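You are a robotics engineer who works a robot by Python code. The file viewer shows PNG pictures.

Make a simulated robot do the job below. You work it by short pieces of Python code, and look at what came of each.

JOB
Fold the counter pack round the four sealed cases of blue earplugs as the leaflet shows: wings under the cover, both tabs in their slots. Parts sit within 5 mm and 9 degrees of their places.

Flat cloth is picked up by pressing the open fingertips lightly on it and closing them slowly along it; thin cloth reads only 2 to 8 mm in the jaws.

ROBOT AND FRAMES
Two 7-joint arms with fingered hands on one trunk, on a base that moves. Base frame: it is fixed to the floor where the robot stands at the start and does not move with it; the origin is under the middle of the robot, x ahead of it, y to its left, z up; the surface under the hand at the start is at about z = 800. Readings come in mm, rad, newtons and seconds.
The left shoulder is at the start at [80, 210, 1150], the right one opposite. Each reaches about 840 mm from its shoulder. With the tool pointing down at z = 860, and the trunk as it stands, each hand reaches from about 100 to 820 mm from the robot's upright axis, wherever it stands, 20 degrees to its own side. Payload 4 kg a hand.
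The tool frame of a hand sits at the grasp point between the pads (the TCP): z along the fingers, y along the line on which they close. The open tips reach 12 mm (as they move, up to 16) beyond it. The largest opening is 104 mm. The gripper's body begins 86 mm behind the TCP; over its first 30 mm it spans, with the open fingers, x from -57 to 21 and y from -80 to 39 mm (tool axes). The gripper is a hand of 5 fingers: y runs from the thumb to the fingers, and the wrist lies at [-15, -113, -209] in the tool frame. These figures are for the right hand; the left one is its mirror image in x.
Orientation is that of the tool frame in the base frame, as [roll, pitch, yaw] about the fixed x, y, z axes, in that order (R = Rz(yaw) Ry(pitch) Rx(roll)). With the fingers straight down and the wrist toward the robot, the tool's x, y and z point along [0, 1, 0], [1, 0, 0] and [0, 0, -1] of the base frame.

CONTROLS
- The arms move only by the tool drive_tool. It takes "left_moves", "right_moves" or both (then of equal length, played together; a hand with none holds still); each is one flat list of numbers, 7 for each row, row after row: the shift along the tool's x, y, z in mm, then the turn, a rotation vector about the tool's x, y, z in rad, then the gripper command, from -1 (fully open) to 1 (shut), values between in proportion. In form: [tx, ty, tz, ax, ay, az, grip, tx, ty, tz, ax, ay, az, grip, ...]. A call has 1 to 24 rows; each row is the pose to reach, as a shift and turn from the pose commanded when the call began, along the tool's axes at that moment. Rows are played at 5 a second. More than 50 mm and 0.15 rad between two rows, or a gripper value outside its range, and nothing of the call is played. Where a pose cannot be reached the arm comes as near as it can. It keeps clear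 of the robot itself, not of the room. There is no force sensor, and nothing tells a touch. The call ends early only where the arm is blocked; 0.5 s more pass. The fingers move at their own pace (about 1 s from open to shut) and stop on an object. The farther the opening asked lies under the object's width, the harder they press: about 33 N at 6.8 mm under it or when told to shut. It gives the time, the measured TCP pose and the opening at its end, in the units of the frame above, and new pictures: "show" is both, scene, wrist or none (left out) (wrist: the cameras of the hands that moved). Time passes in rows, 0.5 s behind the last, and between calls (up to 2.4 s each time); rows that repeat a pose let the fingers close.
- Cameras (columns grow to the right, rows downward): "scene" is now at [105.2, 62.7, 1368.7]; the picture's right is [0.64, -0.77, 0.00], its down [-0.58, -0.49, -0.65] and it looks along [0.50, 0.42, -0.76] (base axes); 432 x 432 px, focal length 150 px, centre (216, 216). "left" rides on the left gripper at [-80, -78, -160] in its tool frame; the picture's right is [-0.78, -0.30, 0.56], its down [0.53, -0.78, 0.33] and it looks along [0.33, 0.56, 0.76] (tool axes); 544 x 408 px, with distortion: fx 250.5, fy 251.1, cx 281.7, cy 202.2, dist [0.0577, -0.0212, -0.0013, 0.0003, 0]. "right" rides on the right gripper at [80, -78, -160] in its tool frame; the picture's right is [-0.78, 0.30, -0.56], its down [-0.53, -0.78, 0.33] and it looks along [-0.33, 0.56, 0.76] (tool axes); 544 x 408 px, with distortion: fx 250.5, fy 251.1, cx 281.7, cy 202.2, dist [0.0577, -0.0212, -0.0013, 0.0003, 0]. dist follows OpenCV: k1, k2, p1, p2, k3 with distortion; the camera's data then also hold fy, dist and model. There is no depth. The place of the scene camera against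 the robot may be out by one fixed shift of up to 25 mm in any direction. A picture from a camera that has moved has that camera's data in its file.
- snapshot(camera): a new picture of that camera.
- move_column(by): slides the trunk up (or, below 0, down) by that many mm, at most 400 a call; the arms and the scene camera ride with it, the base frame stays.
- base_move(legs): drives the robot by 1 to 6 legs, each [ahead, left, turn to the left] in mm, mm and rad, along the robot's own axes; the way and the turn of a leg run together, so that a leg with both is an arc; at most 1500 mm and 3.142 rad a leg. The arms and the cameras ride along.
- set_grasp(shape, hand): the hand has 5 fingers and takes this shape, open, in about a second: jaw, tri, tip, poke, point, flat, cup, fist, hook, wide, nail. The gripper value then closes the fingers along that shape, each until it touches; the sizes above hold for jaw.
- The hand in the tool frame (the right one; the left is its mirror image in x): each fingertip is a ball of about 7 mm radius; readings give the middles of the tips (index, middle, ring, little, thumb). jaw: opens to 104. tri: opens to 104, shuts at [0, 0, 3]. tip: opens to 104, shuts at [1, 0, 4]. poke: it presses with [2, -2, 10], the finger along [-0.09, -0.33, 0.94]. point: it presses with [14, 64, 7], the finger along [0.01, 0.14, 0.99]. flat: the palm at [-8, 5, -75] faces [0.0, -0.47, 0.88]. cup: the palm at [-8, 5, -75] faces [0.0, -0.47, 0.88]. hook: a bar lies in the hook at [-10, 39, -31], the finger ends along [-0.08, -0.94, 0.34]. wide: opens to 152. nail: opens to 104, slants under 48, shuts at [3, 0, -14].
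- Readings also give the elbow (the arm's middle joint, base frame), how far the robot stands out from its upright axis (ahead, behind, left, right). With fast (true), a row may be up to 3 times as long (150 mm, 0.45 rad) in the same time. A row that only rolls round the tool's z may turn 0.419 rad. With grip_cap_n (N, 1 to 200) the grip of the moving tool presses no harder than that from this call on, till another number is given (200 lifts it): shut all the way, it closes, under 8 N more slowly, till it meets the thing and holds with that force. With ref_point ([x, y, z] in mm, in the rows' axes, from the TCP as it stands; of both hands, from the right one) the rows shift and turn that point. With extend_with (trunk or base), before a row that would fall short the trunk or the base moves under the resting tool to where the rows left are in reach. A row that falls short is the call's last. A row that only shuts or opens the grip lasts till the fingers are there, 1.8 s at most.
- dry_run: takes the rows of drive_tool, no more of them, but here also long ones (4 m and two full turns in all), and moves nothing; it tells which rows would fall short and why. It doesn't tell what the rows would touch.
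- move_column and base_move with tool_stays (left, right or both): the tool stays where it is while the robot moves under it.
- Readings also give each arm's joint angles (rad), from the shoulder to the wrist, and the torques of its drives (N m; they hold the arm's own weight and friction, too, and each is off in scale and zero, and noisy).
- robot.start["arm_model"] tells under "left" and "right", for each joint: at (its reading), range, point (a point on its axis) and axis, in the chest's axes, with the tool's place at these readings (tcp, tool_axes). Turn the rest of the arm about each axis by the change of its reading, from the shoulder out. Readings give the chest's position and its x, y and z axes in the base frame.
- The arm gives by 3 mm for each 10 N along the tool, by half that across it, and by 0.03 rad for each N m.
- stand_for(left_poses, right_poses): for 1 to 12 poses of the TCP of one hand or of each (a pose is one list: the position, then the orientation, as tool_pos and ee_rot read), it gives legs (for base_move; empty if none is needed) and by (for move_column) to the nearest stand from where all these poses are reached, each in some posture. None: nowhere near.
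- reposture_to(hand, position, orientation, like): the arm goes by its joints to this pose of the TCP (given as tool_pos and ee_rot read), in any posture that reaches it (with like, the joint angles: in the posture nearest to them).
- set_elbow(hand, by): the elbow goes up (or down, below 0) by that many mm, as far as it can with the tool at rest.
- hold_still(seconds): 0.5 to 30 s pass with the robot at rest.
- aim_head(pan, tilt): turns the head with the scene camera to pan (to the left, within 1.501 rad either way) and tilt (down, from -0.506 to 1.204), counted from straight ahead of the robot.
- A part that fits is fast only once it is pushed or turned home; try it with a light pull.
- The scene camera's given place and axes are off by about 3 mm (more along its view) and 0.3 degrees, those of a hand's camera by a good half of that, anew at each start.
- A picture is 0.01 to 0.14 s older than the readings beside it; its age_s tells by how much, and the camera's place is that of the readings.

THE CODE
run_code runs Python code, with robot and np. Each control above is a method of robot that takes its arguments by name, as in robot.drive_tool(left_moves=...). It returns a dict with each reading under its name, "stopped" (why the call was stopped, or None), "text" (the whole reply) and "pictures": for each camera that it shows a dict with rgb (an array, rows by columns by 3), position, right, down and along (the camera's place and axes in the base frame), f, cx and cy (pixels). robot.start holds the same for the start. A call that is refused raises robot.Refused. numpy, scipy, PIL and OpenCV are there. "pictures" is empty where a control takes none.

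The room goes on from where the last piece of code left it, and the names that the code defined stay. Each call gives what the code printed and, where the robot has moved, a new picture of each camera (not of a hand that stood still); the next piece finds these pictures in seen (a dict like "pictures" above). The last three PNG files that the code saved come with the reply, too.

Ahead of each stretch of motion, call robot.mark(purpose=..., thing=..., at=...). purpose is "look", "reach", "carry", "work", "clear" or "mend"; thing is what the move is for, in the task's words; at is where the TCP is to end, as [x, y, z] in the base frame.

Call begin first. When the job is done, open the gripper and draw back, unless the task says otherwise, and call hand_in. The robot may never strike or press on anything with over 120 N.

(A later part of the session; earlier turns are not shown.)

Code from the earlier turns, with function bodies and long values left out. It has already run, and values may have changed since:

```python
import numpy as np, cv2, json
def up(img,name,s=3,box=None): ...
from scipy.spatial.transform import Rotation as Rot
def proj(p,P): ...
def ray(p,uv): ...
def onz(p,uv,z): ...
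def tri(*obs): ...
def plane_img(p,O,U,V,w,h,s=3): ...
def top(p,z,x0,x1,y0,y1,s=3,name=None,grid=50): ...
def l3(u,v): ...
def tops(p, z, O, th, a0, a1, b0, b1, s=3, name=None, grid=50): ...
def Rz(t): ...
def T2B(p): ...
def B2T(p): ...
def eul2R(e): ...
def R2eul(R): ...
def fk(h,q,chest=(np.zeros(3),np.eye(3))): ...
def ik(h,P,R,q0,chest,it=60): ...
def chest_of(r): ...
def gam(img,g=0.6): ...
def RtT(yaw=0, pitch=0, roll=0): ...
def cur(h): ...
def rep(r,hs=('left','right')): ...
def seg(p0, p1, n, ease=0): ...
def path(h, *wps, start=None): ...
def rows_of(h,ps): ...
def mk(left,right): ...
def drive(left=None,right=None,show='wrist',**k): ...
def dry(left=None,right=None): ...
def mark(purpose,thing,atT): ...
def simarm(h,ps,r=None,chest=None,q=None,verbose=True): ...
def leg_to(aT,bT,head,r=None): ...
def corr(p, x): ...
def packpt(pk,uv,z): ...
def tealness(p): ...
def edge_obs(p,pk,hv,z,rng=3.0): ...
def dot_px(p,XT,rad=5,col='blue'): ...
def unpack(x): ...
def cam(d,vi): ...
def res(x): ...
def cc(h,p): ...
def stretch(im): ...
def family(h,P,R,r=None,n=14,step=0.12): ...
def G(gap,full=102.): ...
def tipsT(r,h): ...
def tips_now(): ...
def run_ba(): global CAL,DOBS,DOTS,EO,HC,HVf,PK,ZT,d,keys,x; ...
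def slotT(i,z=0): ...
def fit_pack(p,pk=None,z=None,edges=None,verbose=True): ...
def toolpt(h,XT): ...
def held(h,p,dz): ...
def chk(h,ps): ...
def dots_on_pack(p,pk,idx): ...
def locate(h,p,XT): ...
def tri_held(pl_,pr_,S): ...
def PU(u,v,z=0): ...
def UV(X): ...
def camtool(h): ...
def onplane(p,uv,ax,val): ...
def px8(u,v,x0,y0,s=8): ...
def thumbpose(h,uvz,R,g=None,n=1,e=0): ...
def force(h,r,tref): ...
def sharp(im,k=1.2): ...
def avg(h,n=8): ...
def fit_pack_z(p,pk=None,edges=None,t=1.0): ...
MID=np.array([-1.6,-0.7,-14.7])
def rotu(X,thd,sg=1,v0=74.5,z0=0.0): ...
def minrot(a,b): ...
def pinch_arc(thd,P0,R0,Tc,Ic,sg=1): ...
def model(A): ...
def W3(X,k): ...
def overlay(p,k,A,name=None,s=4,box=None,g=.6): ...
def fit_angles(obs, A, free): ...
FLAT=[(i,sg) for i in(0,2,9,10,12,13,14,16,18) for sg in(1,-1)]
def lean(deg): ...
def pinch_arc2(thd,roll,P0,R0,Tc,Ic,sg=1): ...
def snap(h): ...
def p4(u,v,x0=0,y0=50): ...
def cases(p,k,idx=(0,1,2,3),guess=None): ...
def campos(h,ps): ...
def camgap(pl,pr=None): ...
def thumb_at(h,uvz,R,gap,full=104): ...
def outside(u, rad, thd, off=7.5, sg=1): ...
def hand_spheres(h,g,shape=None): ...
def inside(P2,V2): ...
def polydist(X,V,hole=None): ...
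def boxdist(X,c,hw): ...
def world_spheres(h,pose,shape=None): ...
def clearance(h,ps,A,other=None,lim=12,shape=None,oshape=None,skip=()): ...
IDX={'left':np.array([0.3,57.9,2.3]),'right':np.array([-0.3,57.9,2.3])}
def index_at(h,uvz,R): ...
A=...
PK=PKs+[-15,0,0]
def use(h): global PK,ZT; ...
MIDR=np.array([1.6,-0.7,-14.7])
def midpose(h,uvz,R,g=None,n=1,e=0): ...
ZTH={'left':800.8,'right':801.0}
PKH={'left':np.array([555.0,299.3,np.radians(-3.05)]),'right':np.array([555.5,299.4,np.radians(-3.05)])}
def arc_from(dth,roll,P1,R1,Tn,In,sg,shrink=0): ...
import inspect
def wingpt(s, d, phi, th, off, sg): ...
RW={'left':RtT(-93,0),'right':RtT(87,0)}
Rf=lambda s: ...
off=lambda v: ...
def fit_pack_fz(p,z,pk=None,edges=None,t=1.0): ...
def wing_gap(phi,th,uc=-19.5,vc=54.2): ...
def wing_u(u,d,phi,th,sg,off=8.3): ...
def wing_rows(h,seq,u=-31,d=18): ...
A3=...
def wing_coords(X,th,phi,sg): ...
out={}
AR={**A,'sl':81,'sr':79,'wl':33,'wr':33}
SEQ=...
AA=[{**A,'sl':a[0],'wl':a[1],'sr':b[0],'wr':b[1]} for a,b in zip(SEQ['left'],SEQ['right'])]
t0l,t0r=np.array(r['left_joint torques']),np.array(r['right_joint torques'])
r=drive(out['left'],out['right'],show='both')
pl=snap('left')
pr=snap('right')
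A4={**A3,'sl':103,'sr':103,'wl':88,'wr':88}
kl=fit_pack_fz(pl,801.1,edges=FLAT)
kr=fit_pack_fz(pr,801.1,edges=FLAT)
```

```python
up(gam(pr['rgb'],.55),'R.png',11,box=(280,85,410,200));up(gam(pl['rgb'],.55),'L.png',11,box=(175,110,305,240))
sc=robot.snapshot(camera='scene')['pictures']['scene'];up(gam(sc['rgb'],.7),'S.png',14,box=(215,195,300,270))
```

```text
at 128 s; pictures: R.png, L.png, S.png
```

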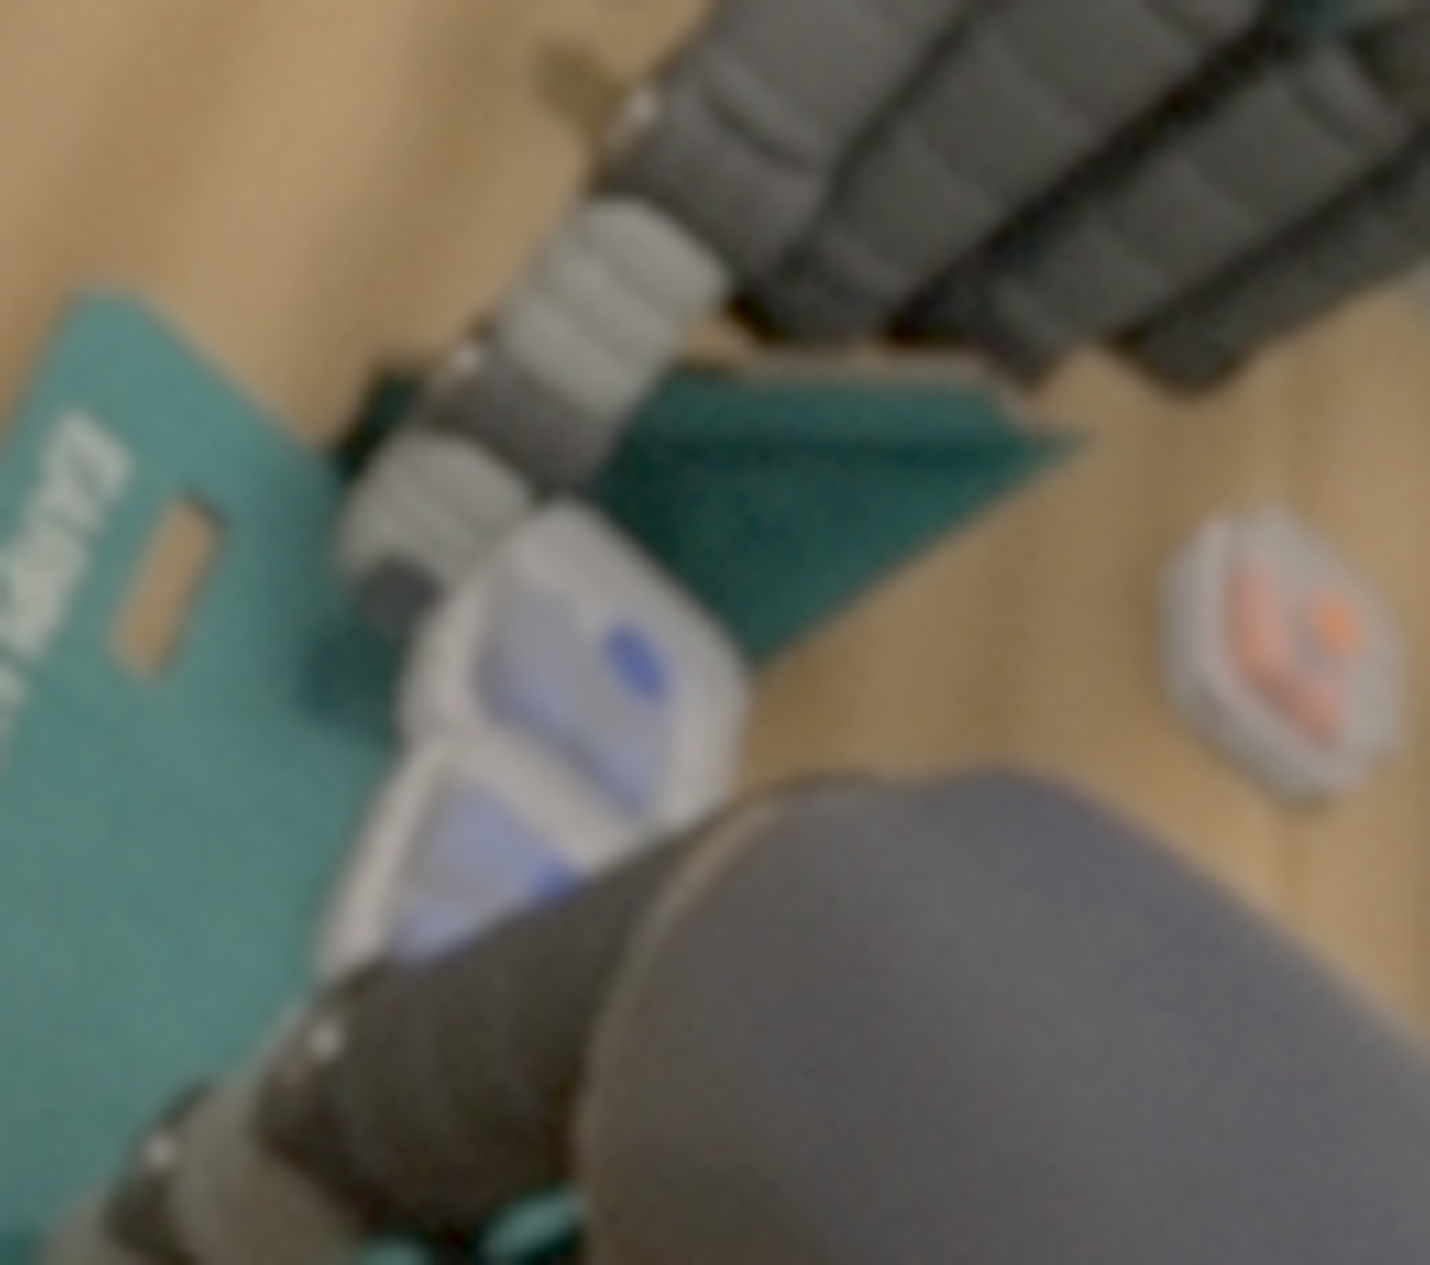

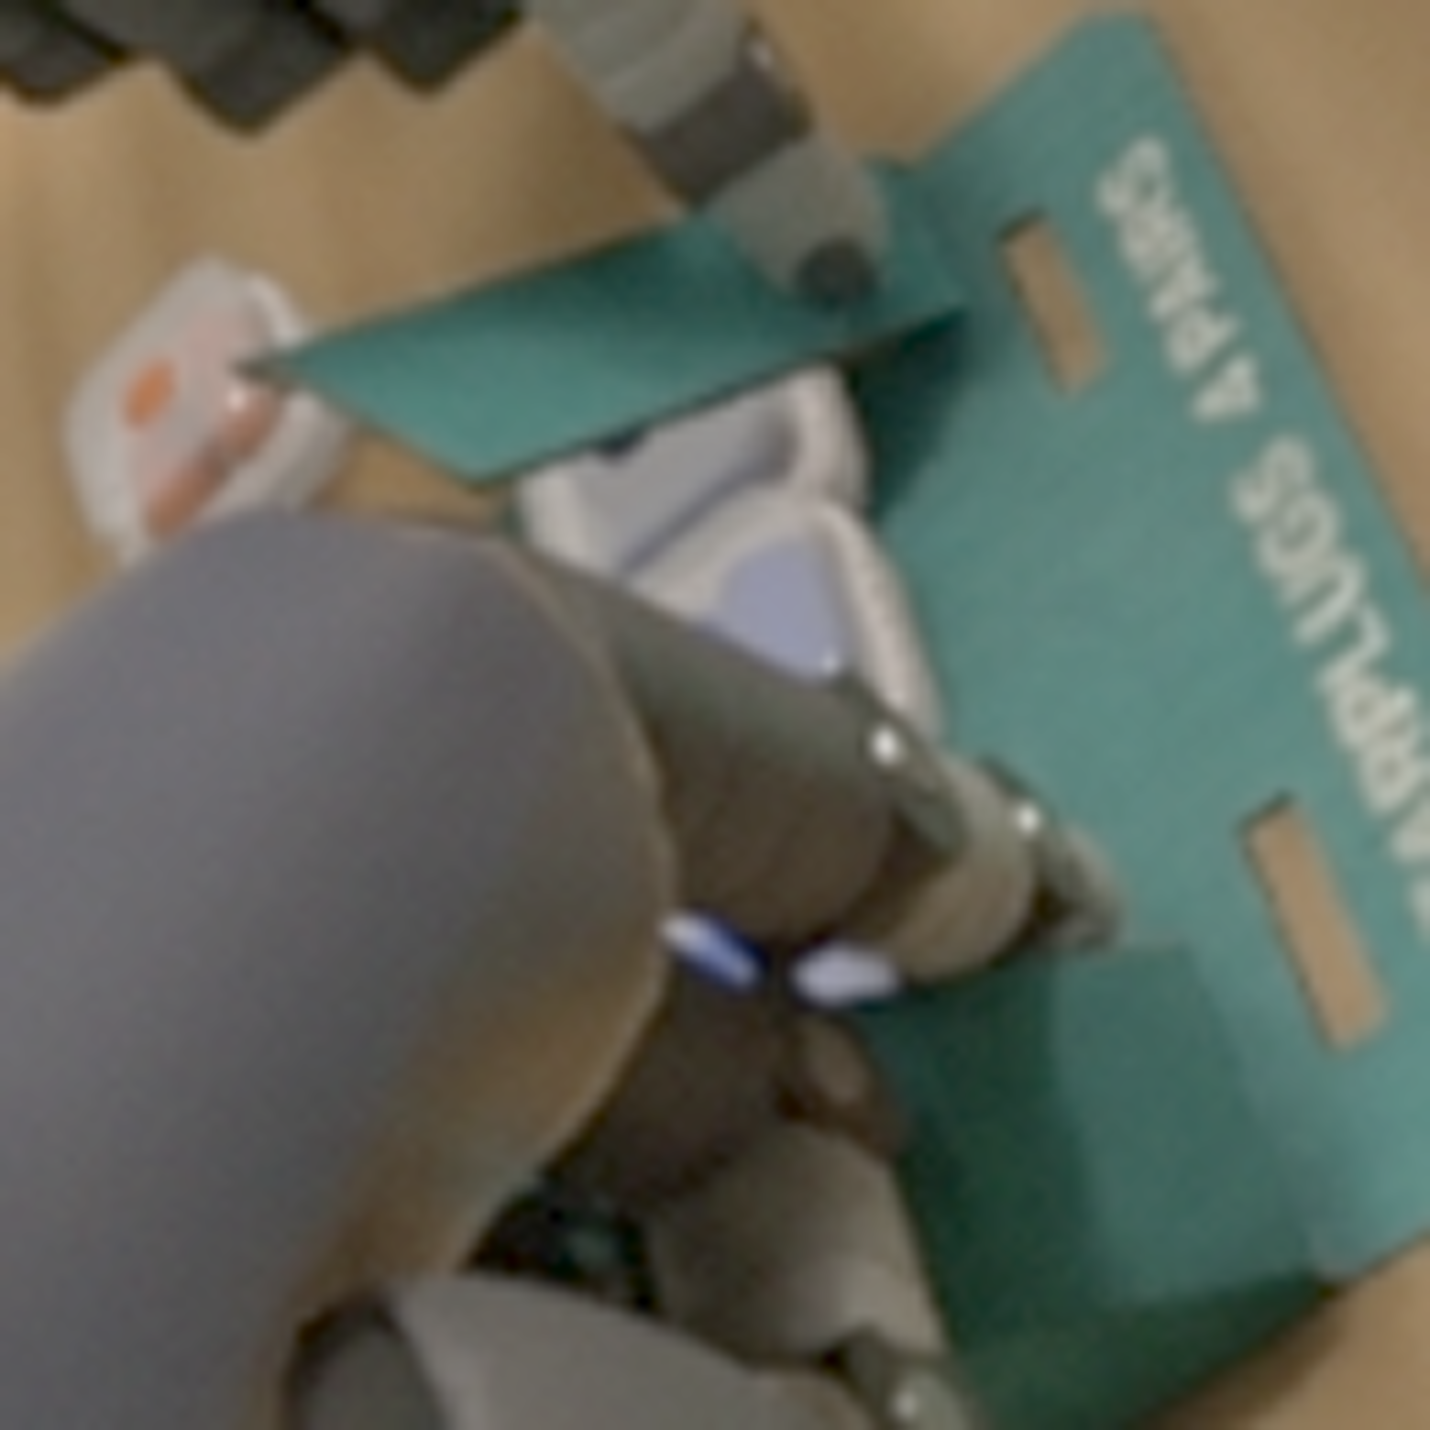

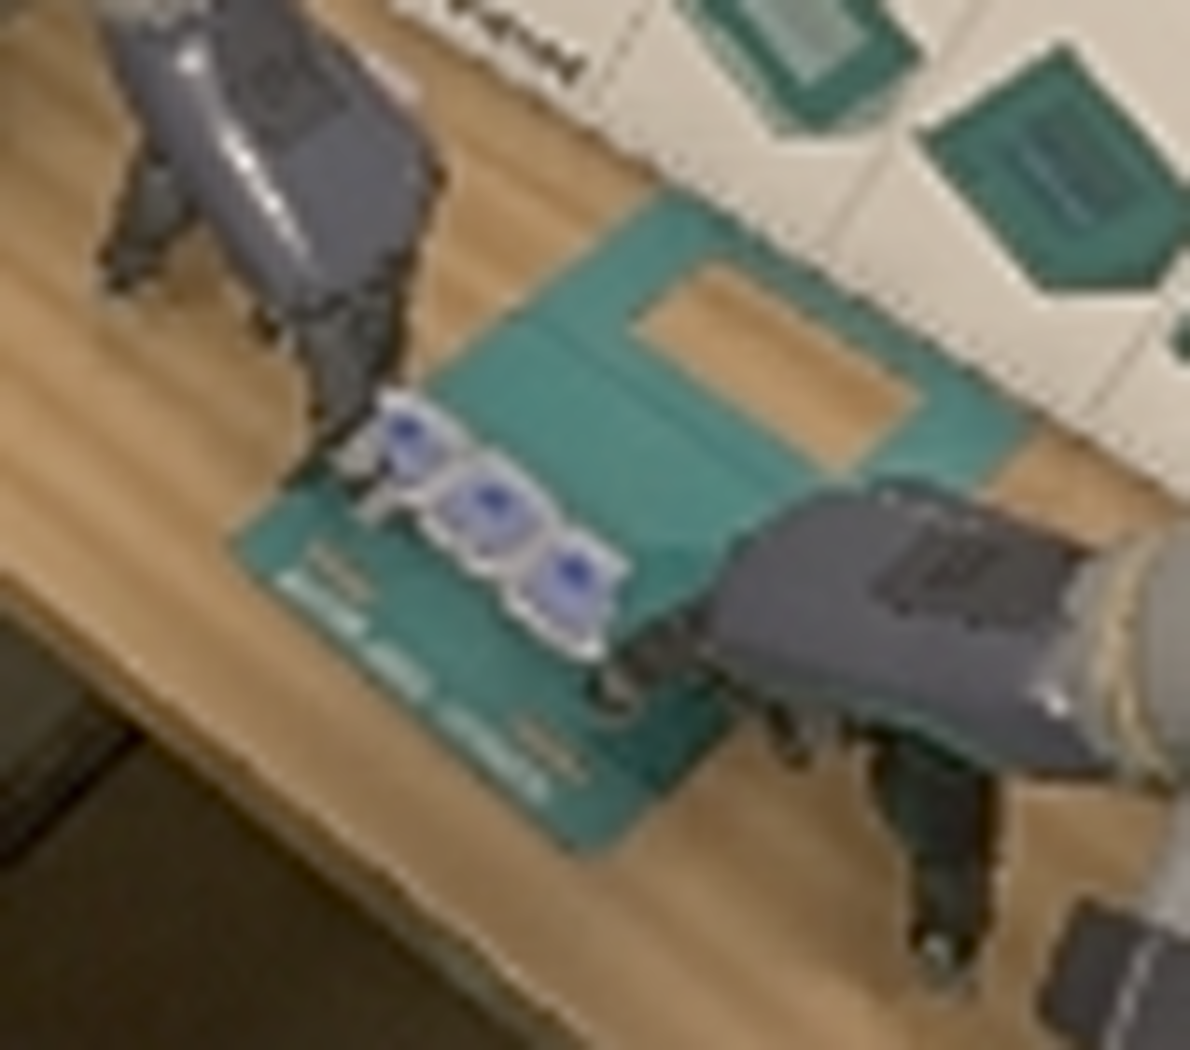

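```python
A7=fit_angles([(pl,kl,'sr',2,px8(238,370,175,110,11)),(pl,kl,'wr',1,px8(965,318,175,110,11)),(pl,kl,'wr',2,px8(480,487,175,110,11)),(pr,kr,'sl',2,px8(1085,438,280,85,11)),(pr,kr,'wl',1,px8(378,368,280,85,11)),(pr,kr,'wl',2,px8(990,372,280,85,11))],A4,['sl','wl','sr','wr'])
for h,k,sg,n in (('left',kl,1,'l'),('right',kr,-1,'r')):
    PKH[h][:]=k[:3];ZTH[h]=801.1;use(h);X=UV(tipsT(r,h)[0]);print(h,X,wing_coords(X,A7['s'+n],A7['w'+n],sg))
# scene camera: pack and dots
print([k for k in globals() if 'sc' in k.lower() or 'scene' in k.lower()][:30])
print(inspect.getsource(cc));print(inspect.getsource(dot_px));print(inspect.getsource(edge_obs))
```

```text
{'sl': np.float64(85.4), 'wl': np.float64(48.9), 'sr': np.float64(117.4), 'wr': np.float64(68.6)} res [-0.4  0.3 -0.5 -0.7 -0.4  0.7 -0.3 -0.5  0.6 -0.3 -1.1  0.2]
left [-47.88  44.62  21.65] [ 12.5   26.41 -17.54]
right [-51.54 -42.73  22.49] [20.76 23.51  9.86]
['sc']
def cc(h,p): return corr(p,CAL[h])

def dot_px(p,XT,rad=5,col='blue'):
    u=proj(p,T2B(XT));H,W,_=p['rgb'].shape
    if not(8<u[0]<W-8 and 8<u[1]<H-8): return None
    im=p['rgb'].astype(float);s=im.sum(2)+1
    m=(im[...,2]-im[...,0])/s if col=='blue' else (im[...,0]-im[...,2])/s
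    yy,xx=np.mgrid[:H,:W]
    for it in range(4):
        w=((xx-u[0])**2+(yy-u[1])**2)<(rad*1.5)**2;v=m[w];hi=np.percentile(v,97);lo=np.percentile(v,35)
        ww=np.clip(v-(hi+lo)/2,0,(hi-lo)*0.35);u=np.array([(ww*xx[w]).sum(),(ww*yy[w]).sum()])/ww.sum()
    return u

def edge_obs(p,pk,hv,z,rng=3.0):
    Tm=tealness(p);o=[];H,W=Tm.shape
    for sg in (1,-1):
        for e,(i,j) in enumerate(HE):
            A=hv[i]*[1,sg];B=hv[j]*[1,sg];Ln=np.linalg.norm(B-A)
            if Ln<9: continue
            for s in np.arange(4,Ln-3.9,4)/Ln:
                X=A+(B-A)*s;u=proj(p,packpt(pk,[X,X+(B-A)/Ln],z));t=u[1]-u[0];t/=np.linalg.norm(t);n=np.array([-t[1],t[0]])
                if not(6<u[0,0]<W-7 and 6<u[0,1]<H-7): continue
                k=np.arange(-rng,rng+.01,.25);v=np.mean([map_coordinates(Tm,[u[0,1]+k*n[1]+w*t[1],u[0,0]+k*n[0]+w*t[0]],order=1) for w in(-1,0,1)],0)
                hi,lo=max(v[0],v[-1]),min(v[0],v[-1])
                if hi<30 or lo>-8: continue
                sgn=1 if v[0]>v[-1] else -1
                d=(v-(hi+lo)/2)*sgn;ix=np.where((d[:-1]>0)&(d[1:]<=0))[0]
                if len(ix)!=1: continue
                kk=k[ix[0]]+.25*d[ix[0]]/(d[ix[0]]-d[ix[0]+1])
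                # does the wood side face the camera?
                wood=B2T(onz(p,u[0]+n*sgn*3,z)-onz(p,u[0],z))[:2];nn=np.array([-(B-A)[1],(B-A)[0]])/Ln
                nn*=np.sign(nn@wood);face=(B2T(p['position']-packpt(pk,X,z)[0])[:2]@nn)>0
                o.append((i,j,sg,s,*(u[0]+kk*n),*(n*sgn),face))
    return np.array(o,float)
at 128 s; pictures: none, as the robot has not moved
```

```python
use('left');PKH['left'][:]=[560.6,297.3,np.radians(-3.16)];use('left')
SL=[(85.4,49,21.5,-45,13.5,0),(88,56,21,-45,10.3,.5),(90,65,20.3,-45.3,10.3,1),(91.5,74,19.5,-45.7,10.3,1.5),(92.5,82,18.8,-46.2,10.3,2),(93,89,18,-46.7,10.3,2),(93,95,17.5,-47.2,10.3,2)]
ptsL=[wing_u(u,d,phi,th,1,off)[0]-[0,fl,0] for th,phi,d,u,off,fl in SL]
for p in ptsL: print(p.round(1))
pre=[[-49,43,32],[-50,44,44],[-49,50,53],[-47,60,54.5]]
out['left']=[index_at('left',p,RW['left']) for p in pre+ptsL]
use('right');c=cur('right');t0=UV(c[0]+c[1]@IDX['right']);m0=UV(tipsT(r,'right')[0]);print('right cmd',t0,'meas',m0)
SR=[(117.4,69,23.5,-51.5),(113,74,22.7,-51),(109,79,22,-50.5),(105,84,21,-50),(102,88,20,-49.5),(99,92,19.3,-49)]
ptsR=[wing_u(u,d,phi,th,-1,9.9) for th,phi,d,u in SR]
for p,s in ptsR: print(p.round(1),round(s,1))
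out['right']=[c]*6+[index_at('right',t0+p-ptsR[0][0],RW['right']) for p,s in ptsR[1:]]
chk('left',out['left']);chk('right',out['right'])
AA=[A7]*4+[{**A7,'sl':q[0],'wl':q[1]} for q in SL]
use('left');clearance('left',out['left'],AA,other=out['right'],lim=10)
```

```text
[-45.   71.1  50.7]
[-45.   63.9  45.1]
[-45.3  59.5  41.1]
[-45.7  56.2  36.5]
[-46.2  53.9  32.3]
[-46.7  53.2  28.5]
[-47.2  52.9  25.3]
right cmd [-50.01 -40.95  22.57] meas [-51.54 -42.73  22.49]
[-51.5 -42.7  22.4] 20.7
[-51.  -44.6  22.5] 19.6
[-50.5 -46.3  22.3] 18.4
[-50.  -48.3  22.1] 17.3
[-49.5 -49.9  22. ] 16.6
[-49.  -51.3  21.9] 15.9
left 11 rows, max step 12.1 mm 0.000 rad
right 11 rows, max step 2.0 mm 0.000 rad
left 0 wl/index 8
left 1 wl/index 8
left 2 wl/index 6
left 3 wl/index 3
left 4 wl/index 6
left 5 wl/index 3
left 6 wl/index 3
left 7 wl/index 3
left 8 wl/index 3
left 9 wl/index 4, cases/index 8
left 10 wl/index 4, cases/index 6
at 128 s; pictures: none, as the robot has not moved
```

```python
use('left')
pre=[[-49,43,32],[-50,44,45],[-49,50,55.5],[-47,60,58],[-45,68.5,54]]
out['left']=[index_at('left',p,RW['left']) for p in pre+[ptsL[1]+[0,1.5,1.5]]+ptsL[2:]]
use('right')
out['right']=[c]*6+[index_at('right',t0+p-ptsR[0][0]+[0,0,-.3*(i+1)],RW['right']) for i,(p,s) in enumerate(ptsR[1:])]
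chk('left',out['left']);chk('right',out['right'])
mark('mend','left wing of the counter pack',out['left'][-1][0])
r=drive(out['left'],out['right'],show='both')
print(r['left_fingertips'][0],r['right_fingertips'][0])
pl=snap('left');pr=snap('right');A4={**A3,'sl':95,'sr':100,'wl':92,'wr':92}
use('left');kl=fit_pack_fz(pl,801.1,edges=FLAT);cases(pl,kl,(2,3));print(UV(tipsT(r,'left')[0]))
overlay(pl,kl,A4,'L.png',s=8,box=(180,90,360,270))
use('right');kr=fit_pack_fz(pr,801.1,edges=FLAT);cases(pr,kr,(0,1));print(UV(tipsT(r,'right')[0]))
overlay(pr,kr,A4,'R.png',s=8,box=(210,90,390,270))
```

```text
left 11 rows, max step 13.1 mm 0.000 rad
right 11 rows, max step 2.1 mm 0.000 rad
t 130.7 stopped None
left T [517.94 408.96 829.7 ] meas-cmd [-1.18 -1.56  0.96] rot [-4.43  3.23  1.69] gap 98.5 elbowT [244. 539. 985.] q [ 0.94  1.02 -1.15  1.21  1.56 -1.71 -1.52]
right T [510.48 193.9  823.8 ] meas-cmd [ 0.39 -0.25 -0.15] rot [-0.46 -0.98  6.28] gap 92.0 elbowT [263.  11. 887.] q [-0.74  0.57  0.5   1.52  0.33 -1.74 -1.05]
[0.2, 58.2, 2.2] [0.9, 50.6, 5.3]
pack [562.3  298.33] yaw -2.68 z 801.1 n 59 rms 0.07
cases {2: array([-21.5, -19.1]), 3: array([-27. , -71.7])}
[-48.3   50.93  26.67]
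pack [564.02 300.23] yaw -2.85 z 801.1 n 57 rms 0.2
cases {0: array([-16.9,  56.9]), 1: array([-17.1,  21.1])}
[-48.6  -57.11  17.38]
at 132 s; pictures: scene, right, left, L.png, R.png
```

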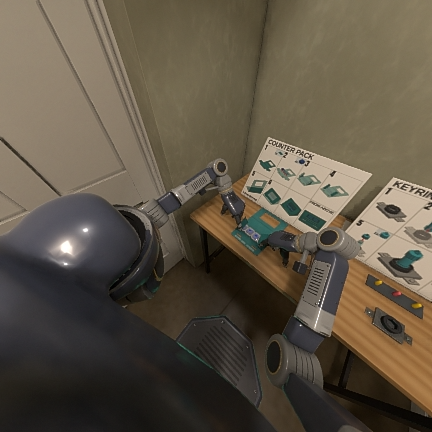

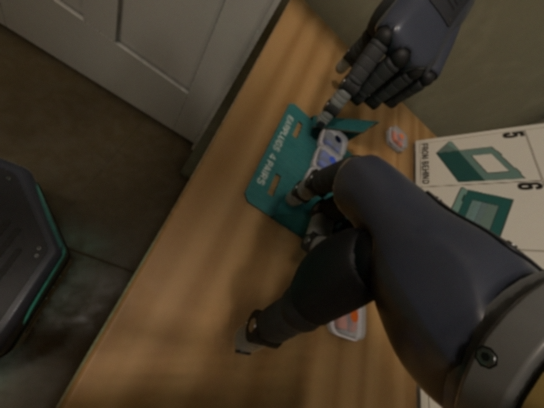

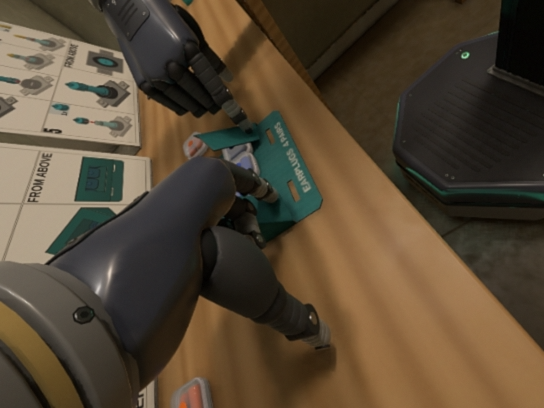

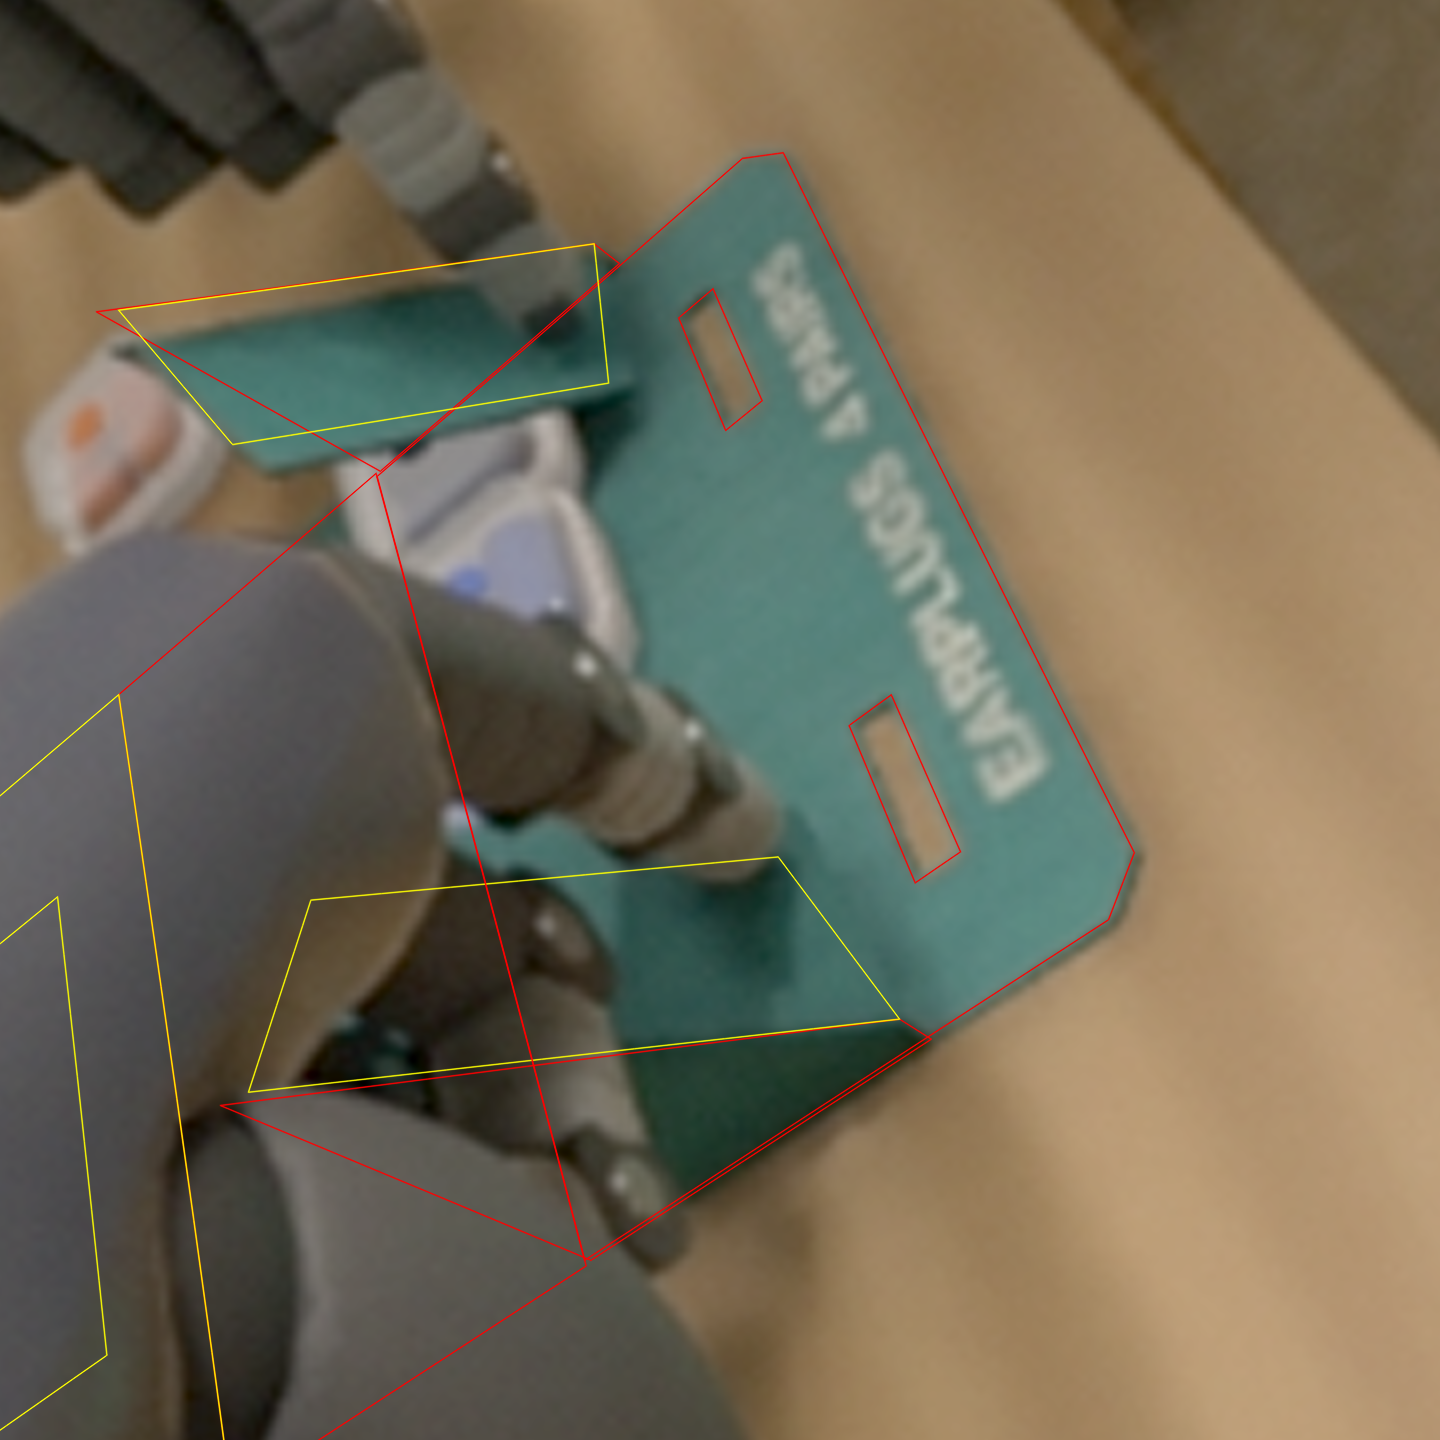

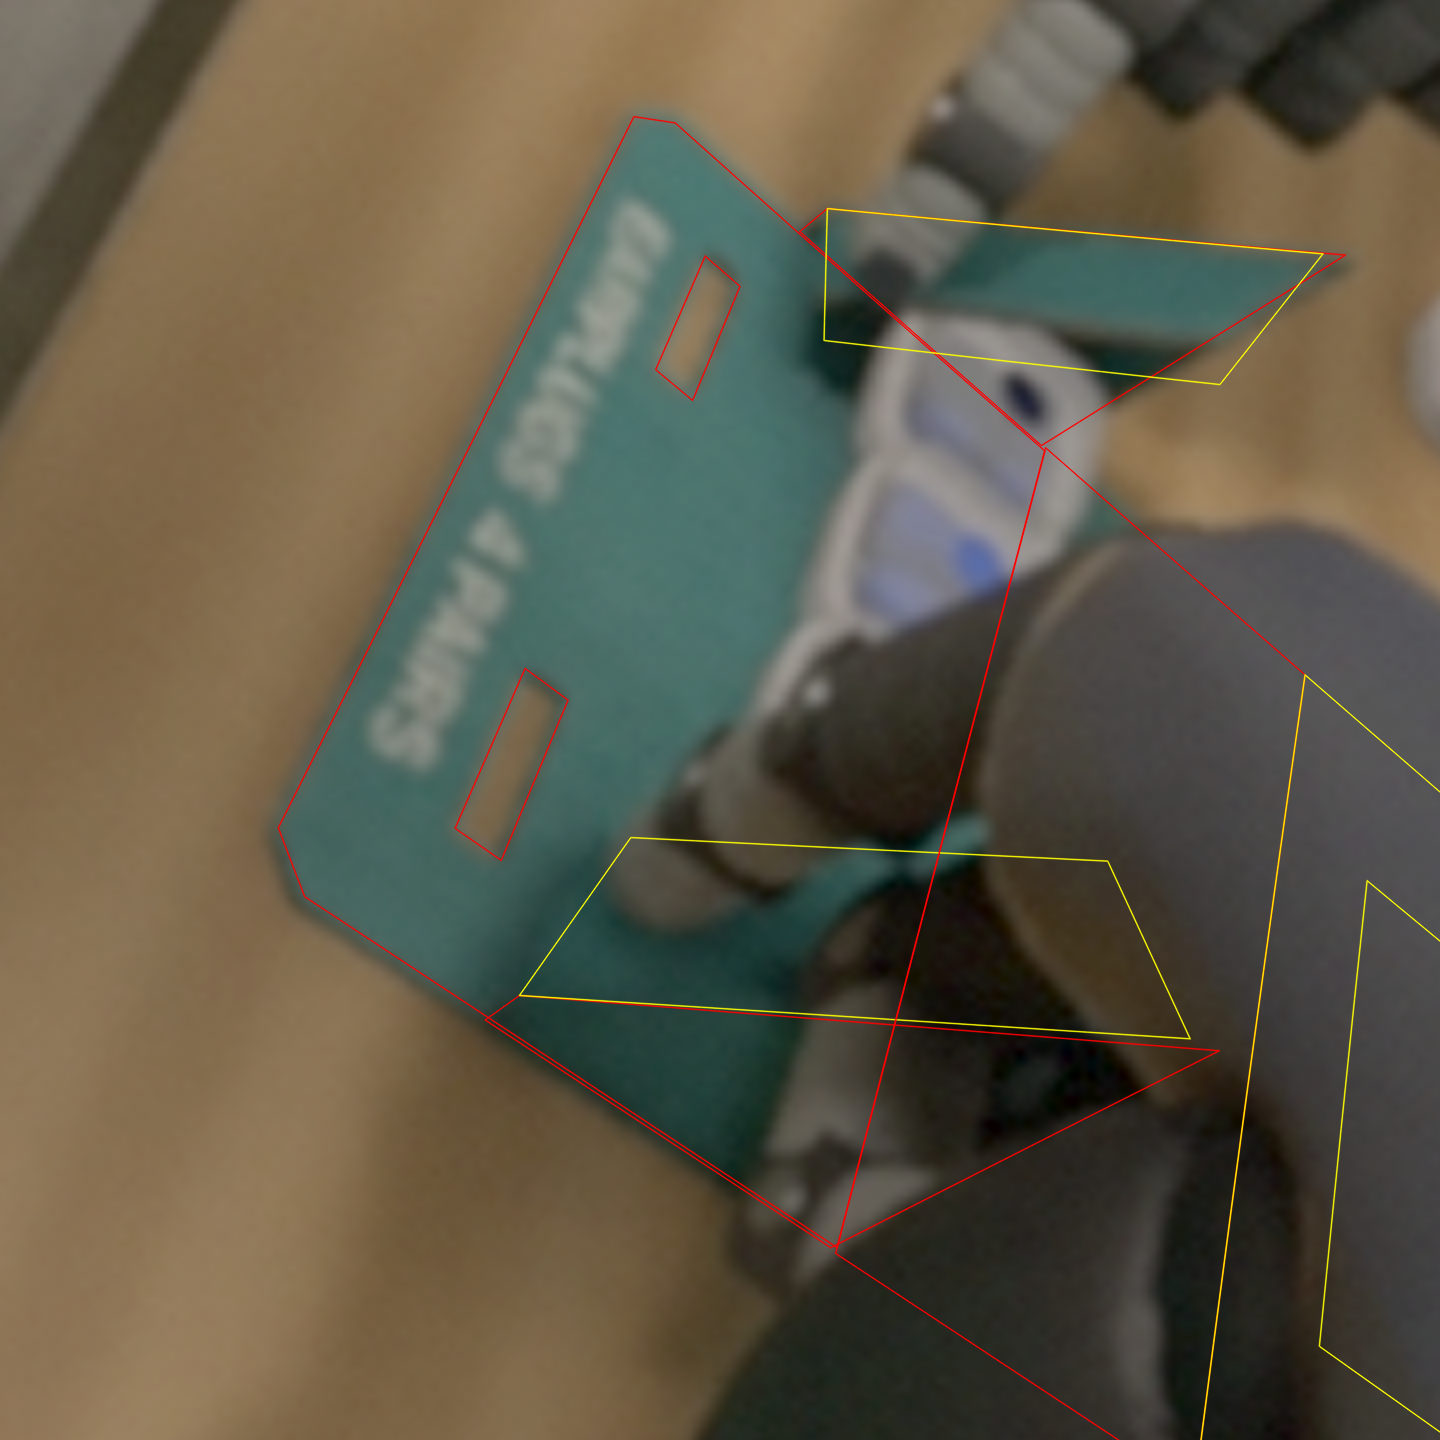

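```python
A8=fit_angles([(pl,kl,'sr',2,px8(112,352,180,90,8)),(pl,kl,'wr',1,px8(636,392,180,90,8)),(pl,kl,'wr',2,px8(270,477,180,90,8)),(pr,kr,'sl',2,px8(1352,265,210,90,8)),(pr,kr,'wl',2,px8(1205,345,210,90,8))],A4,['sl','wl','sr','wr'])
for h,k,sg,n in (('left',kl,1,'l'),('right',kr,-1,'r')):
    PKH[h][:]=k[:3];use(h);X=UV(tipsT(r,h)[0]);print(h,X,wing_coords(X,A8['s'+n],A8['w'+n],sg))
print(wing_gap(A8['wr'],A8['sr'],uc=-20,vc=50),wing_gap(A8['wl'],A8['sl'],uc=-17,vc=56))
for th,phi,d in ((A8['sl'],A8['wl'],21),(95,85,20),(94,91,19),(93,96,18)): print(wing_u(-48.3,d,phi,th,1,10.3),wing_gap(phi,th,uc=-17,vc=56))
```

```text
{'sl': np.float64(97.8), 'wl': np.float64(73.9), 'sr': np.float64(108.0), 'wr': np.float64(86.5)} res [ 0.2  0.3 -0.9 -0.5 -0.2  0.3 -1.4  0.4  1.3  0.2]
left [-49.53  50.23  26.67] [18.7  23.29  6.6 ]
right [-49.26 -58.28  17.38] [13.18 10.77  6.15]
(np.float64(-0.22500531447362349), np.float64(4.418884321086816)) (np.float64(8.270402766518599), np.float64(6.439502634614346))
(array([-48.3 ,  52.7 ,  32.36]), 23.2926470965457) (np.float64(8.270402766518599), np.float64(6.439502634614346))
(array([-48.3 ,  53.03,  28.06]), 19.6469889983387) (np.float64(6.830123408204315), np.float64(6.475265537596346))
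(array([-48.3 ,  53.56,  25.58]), 17.645229459181053) (np.float64(4.840519157516445), np.float64(6.484166326688857))
(array([-48.3 ,  54.31,  23.7 ]), 16.068285527183434) (np.float64(2.889418153289141), np.float64(6.49109197590473))
at 132 s; pictures: none, as the robot has not moved
```

```python
print(MID,MIDR,robot.start['arm_model']['left'].keys() if isinstance(robot.start['arm_model']['left'],dict) else '')
am=robot.start['arm_model']['left']
try: print([j['range'] for j in am['joints']])
except Exception as e: print(str(am)[:900])
def rollu(R,deg,yaw=None):
    # lean the hand toward the robot about the pack's v axis
    ax=Rz(PK[2] if yaw is None else yaw)@np.array([0,1.,0]);return Rot.from_rotvec(-ax*np.radians(deg)).as_matrix()@R
use('left');yw=np.degrees(PK[2]);RP=RtT(-90+yw,-1);print(rollu(RP,40)[:,2])
c=cur('left');t0=UV(c[0]+c[1]@IDX['left']);print(t0)
Lw=[index_at('left',p,RW['left']) for p in (t0+[0,1,-2],t0+[0,2,-4],t0+[0,2.5,-5.5],t0+[0,2.5,-5.5],[-48,58,31],[-47,64,46],[-40,68,63],[-22,68,77],[4,64,82])]
pre=midpose('left',(104,59,27),RP,G(46,104))
Lw=Lw+path('left',(Lw[-1][0]*.45+pre[0]*.55+[8,0,12],None,G(46,104),3),(*pre[:3],4,2),start=Lw[-1])
use('right');c=cur('right');t1=UV(c[0]+c[1]@IDX['right']);print(t1)
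RH=lambda deg,yaw=87:rollu(RtT(yaw,0),deg)
Rw=[c]*4+[index_at('right',p,RH(a)) for p,a in (([-50,-54,27],1),([-53,-57,36],5),([-59,-55,42],10),([-65,-49,43],16),([-69,-41,40],22),([-70,-35,35],28),([-69,-31,30],33),([-68,-30,26],37),([-67,-30,24],39))]
chk('left',Lw);chk('right',Rw)
AR={**A,'sl':85,'sr':93,'wl':68,'wr':64}
use('left');clearance('left',Lw[4:],AR,other=(Rw+[Rw[-1]]*9)[4:],lim=10);use('right');clearance('right',Rw[4:],AR,other=Lw[4:],lim=10)
t=dry(Lw,Rw);oL=simarm('left',Lw);oR=simarm('right',Rw)
# the lift
use('left');PN=MID+[0,0,6]
def lift_pose(beta,roll,rad=103.0,du=0,v=59):
    R=rollu(RP,roll);b=np.radians(beta);return (PU(du+rad*np.cos(b),v,.5+rad*np.sin(b))-R@PN,R,1.0)
bs=np.arange(0,97,8);lift=[lift_pose(b,min(b*.68,64),du=-10) for b in bs]
simarm('left',lift,q=oL[-1][0])
PKs=PK.copy();PK[:2]+=(Rz(PK[2])@[-10,0,0])[:2]
hold=index_at('right',(-49,-30,6),RH(40))
clearance('left',[(p[0],p[1],G(31.6,104)) for p in lift],[{**AR,'b':b*.96,'c':b*.1} for b in bs],other=[hold],lim=10)
for cc_ in (0,30,45,55,65,75): print(cc_,end=': ');clearance('right',[hold],{**AR,'b':90,'c':cc_},other=[lift[-1]],lim=12)
PK[:]=PKs
```

```text
[ -1.6  -0.7 -14.7] [  1.6  -0.7 -14.7] dict_keys(['at', 'range', 'point', 'axis', 'slides', 'tcp', 'tool_axes'])
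{'at': [1.21719, 1.18037, -0.44052, 1.7277, 1.06814, -2.01376, -0.04189], 'range': [[-1.8675, 1.8675], [-1.15192, 2.16421], [-2.56563, 2.56563], [0.03491, 2.56563], [-2.86234, 2.86234], [-2.00713, 2.00713], [-3.00197, 3.00197]], 'point': [[77.4, 207.6, 70.7], [77.5, 207.8, 0.7], [106.4, 285.9, -33.4], [163.5, 464.8, -129.5], [199.7, 450.5, -39.6], [293.7, 457.9, 141.3], [336.0, 458.0, 85.5]], 'axis': [[-0.0022, -0.0019, 1.0], [0.9382, -0.3462, 0.0014], [-0.321, -0.8683, 0.3782], [0.7933, -0.4646, -0.3935], [-0.4608, -0.0358, -0.8868], [0.0334, -0.9992, 0.023], [-0.6038, -0.0019, 0.7971]], 'slides': [False, False, False, False, False, False, False], 'tcp': [407.7, 443.3, -67.6], 'tool_axes': [[-0.0001, 1.0, 0.0022], [1.0, 0.0001, 0.0025], [0.0025, 0.0022, -1.0]]}
[ 0.64 -0.05 -0.77]
[-48.41  52.16  25.34]
[-48.13 -50.74  20.55]
left 16 rows, max step 26.8 mm 0.007 rad
right 13 rows, max step 10.0 mm 0.105 rad
left 0 wl/index -4
left 1 wl/index 8
right 0 wr/index -5, cases/index 10
right 1 wr/index 4
every row is in reach
left fingertips at the last pose, as now bent (base frame): [[546.0, 488.0, 810.0], [542.0, 543.0, 860.0], [556.0, 550.0, 869.0], [567.0, 554.0, 875.0], [519.0, 593.0, 810.0]]
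right fingertips at the last pose, as now bent (base frame): [[393.0, 401.0, 824.0], [382.0, 342.0, 869.0], [390.0, 341.0, 886.0], [395.0, 342.0, 898.0], [419.0, 295.0, 826.0]]
left 0 q [ 0.93  1.02 -1.15  1.19  1.55 -1.71 -1.55] err 0.0 elb [244. 536. 986.] wr [ 540.  524. 1036.]
left 4 q [ 0.93  1.04 -1.14  1.18  1.56 -1.72 -1.54] err 0.0 elb [245. 539. 990.] wr [ 541.  529. 1044.]
left 8 q [ 0.76  1.21 -1.06  0.95  1.63 -1.77 -1.56] err 0.0 elb [ 298.  533. 1035.] wr [ 593.  532. 1095.]
left 12 q [ 0.42  1.27 -1.06  0.47  1.63 -1.63 -1.73] err 0.0 elb [ 368.  468. 1053.] wr [ 668.  485. 1050.]
left 15 q [ 0.23  1.32 -1.04  0.14  1.65 -1.58 -1.89] err 0.0 elb [ 397.  421. 1065.] wr [ 691.  468. 1021.]
right 0 q [-0.74  0.57  0.49  1.51  0.32 -1.73 -1.04] err 0.0 elb [265.  10. 888.] wr [ 519.   80. 1033.]
right 3 q [-0.74  0.57  0.49  1.51  0.32 -1.73 -1.04] err 0.0 elb [265.  10. 888.] wr [ 519.   80. 1033.]
right 6 q [-0.8   0.49  0.45  1.71  0.27 -1.68 -1.03] err 0.0 elb [243.  -3. 876.] wr [ 471.   78. 1054.]
right 9 q [-0.95  0.29  0.36  1.85  0.11 -1.36 -1.  ] err 0.0 elb [200. -45. 856.] wr [ 397.  102. 1030.]
right 12 q [-1.02  0.16  0.31  1.86 -0.03 -1.12 -0.96] err 0.0 elb [181. -77. 850.] wr [365. 108. 999.]
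left 0 q [ 0.29  1.25 -1.05  0.25  1.64 -1.55 -1.86] err 0.0 elb [ 385.  434. 1046.] wr [ 680.  468. 1000.]
left 3 q [ 0.62  1.1  -1.06  0.91  1.57 -1.4  -1.71] err 0.0 elb [ 317.  499. 1006.] wr [ 615.  471. 1039.]
left 6 q [ 0.87  0.95 -1.07  1.33  1.49 -1.28 -1.73] err 0.0 elb [252. 518. 969.] wr [ 536.  475. 1054.]
left 9 q [ 1.13  0.73 -1.1   1.64  1.43 -1.2  -1.9 ] err 0.0 elb [180. 500. 921.] wr [ 454.  479. 1042.]
left 12 q [ 1.45  0.43 -1.18  1.83  1.42 -1.22 -2.24] err 0.0 elb [114. 429. 874.] wr [ 379.  482. 1006.]
left 0 table/thumb -2
left 1 c/thumb 1
left 2 c/thumb 1
left 3 c/thumb 1
left 4 c/thumb 1
left 5 c/thumb 1
left 6 c/thumb 1
left 7 c/thumb 0
left 8 c/thumb 0
left 9 c/thumb 0
left 10 c/thumb 0
left 11 c/thumb 0
left 12 c/thumb 0
0: right 0 cases/index 5, table/index -2
30: right 0 cases/index 5, table/index -2
45: right 0 c/palm 11, cases/index 5, table/index -2
55: right 0 c/palm -4, cases/index 5, table/index -2
65: right 0 c/palm -14, cases/index 5, table/index -2
75: right 0 c/ring -9, cases/index 5, table/index -2
at 134 s; pictures: scene
```

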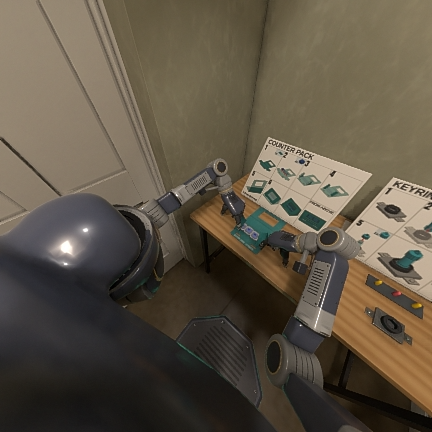

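```python
use('left');RP4=rollu(RP,4)
pre=midpose('left',(98,59,24),RP4,G(46,104))
Lw=Lw[:9];Lw=Lw+path('left',(Lw[-1][0]*.45+pre[0]*.55+[6,0,12],rollu(RP,3),G(46,104),3),(*pre[:3],4,2),start=Lw[-1])
chk('left',Lw);clearance('left',Lw[5:],AR,other=(Rw+[Rw[-1]]*9)[5:],lim=10);o=simarm('left',Lw[-1:]+[midpose('left',(98,59,3.5),RP4,G(46,104))[:3]],q=oL[-3][0])
mark('work','left wing of the counter pack',Lw[2][0])
r=drive(Lw[:3],None,show='wrist')
pr2=snap('right')
mark('reach','cover and floor of the counter pack',Lw[-1][0])
r=drive(Lw[4:],Rw[4:],show='both')
print(r['left_fingertips'],r['right_fingertips'][0])
pl=snap('left');pr=snap('right')
use('right');overlay(pr2,kr,{**A8,'sl':95,'wl':88},'R2.png',s=8,box=(290,90,390,170))
up(gam(pl['rgb']),'L.png',3);up(gam(pr['rgb']),'R.png',3)
```

```text
left 16 rows, max step 26.8 mm 0.018 rad
left 0 wl/index 8
left 0 q [ 0.37  1.23 -1.05  0.42  1.63 -1.52 -1.8 ] err 0.0 elb [ 372.  453. 1040.] wr [ 672.  469. 1018.]
left 1 q [ 0.34  1.21 -1.05  0.36  1.63 -1.5  -1.86] err 0.0 elb [ 374.  446. 1036.] wr [671. 469. 998.]
t 135.8 stopped None
left T [519.55 410.76 822.7 ] meas-cmd [ 0.32 -2.26 -0.54] rot [-2.43  3.13  1.69] gap 95.9 elbowT [242. 537. 983.] q [ 0.94  1.01 -1.15  1.19  1.55 -1.71 -1.54]
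t 139.4 stopped None
left T [665.52 352.59 810.1 ] meas-cmd [-0.    0.99 -0.46] rot [-3.85  6.   -0.16] gap 44.3 elbowT [ 373.  454. 1037.] q [ 0.37  1.23 -1.03  0.44  1.61 -1.53 -1.79]
right T [489.73 215.93 826.4 ] meas-cmd [-1.2   0.07 -0.21] rot [-2.07 -0.23  9.34] gap 99.2 elbowT [180. -78. 850.] q [-0.99  0.15  0.28  1.88 -0.02 -1.12 -0.97]
[[-1.3, 30.3, -12.4], [9.0, -4.3, -46.6], [25.1, -6.7, -55.7], [36.7, -8.1, -61.8], [-1.3, -31.4, -14.5]] [0.3, 58.5, 1.5]
at 139 s; pictures: scene, right, left, R2.png, L.png, R.png
```

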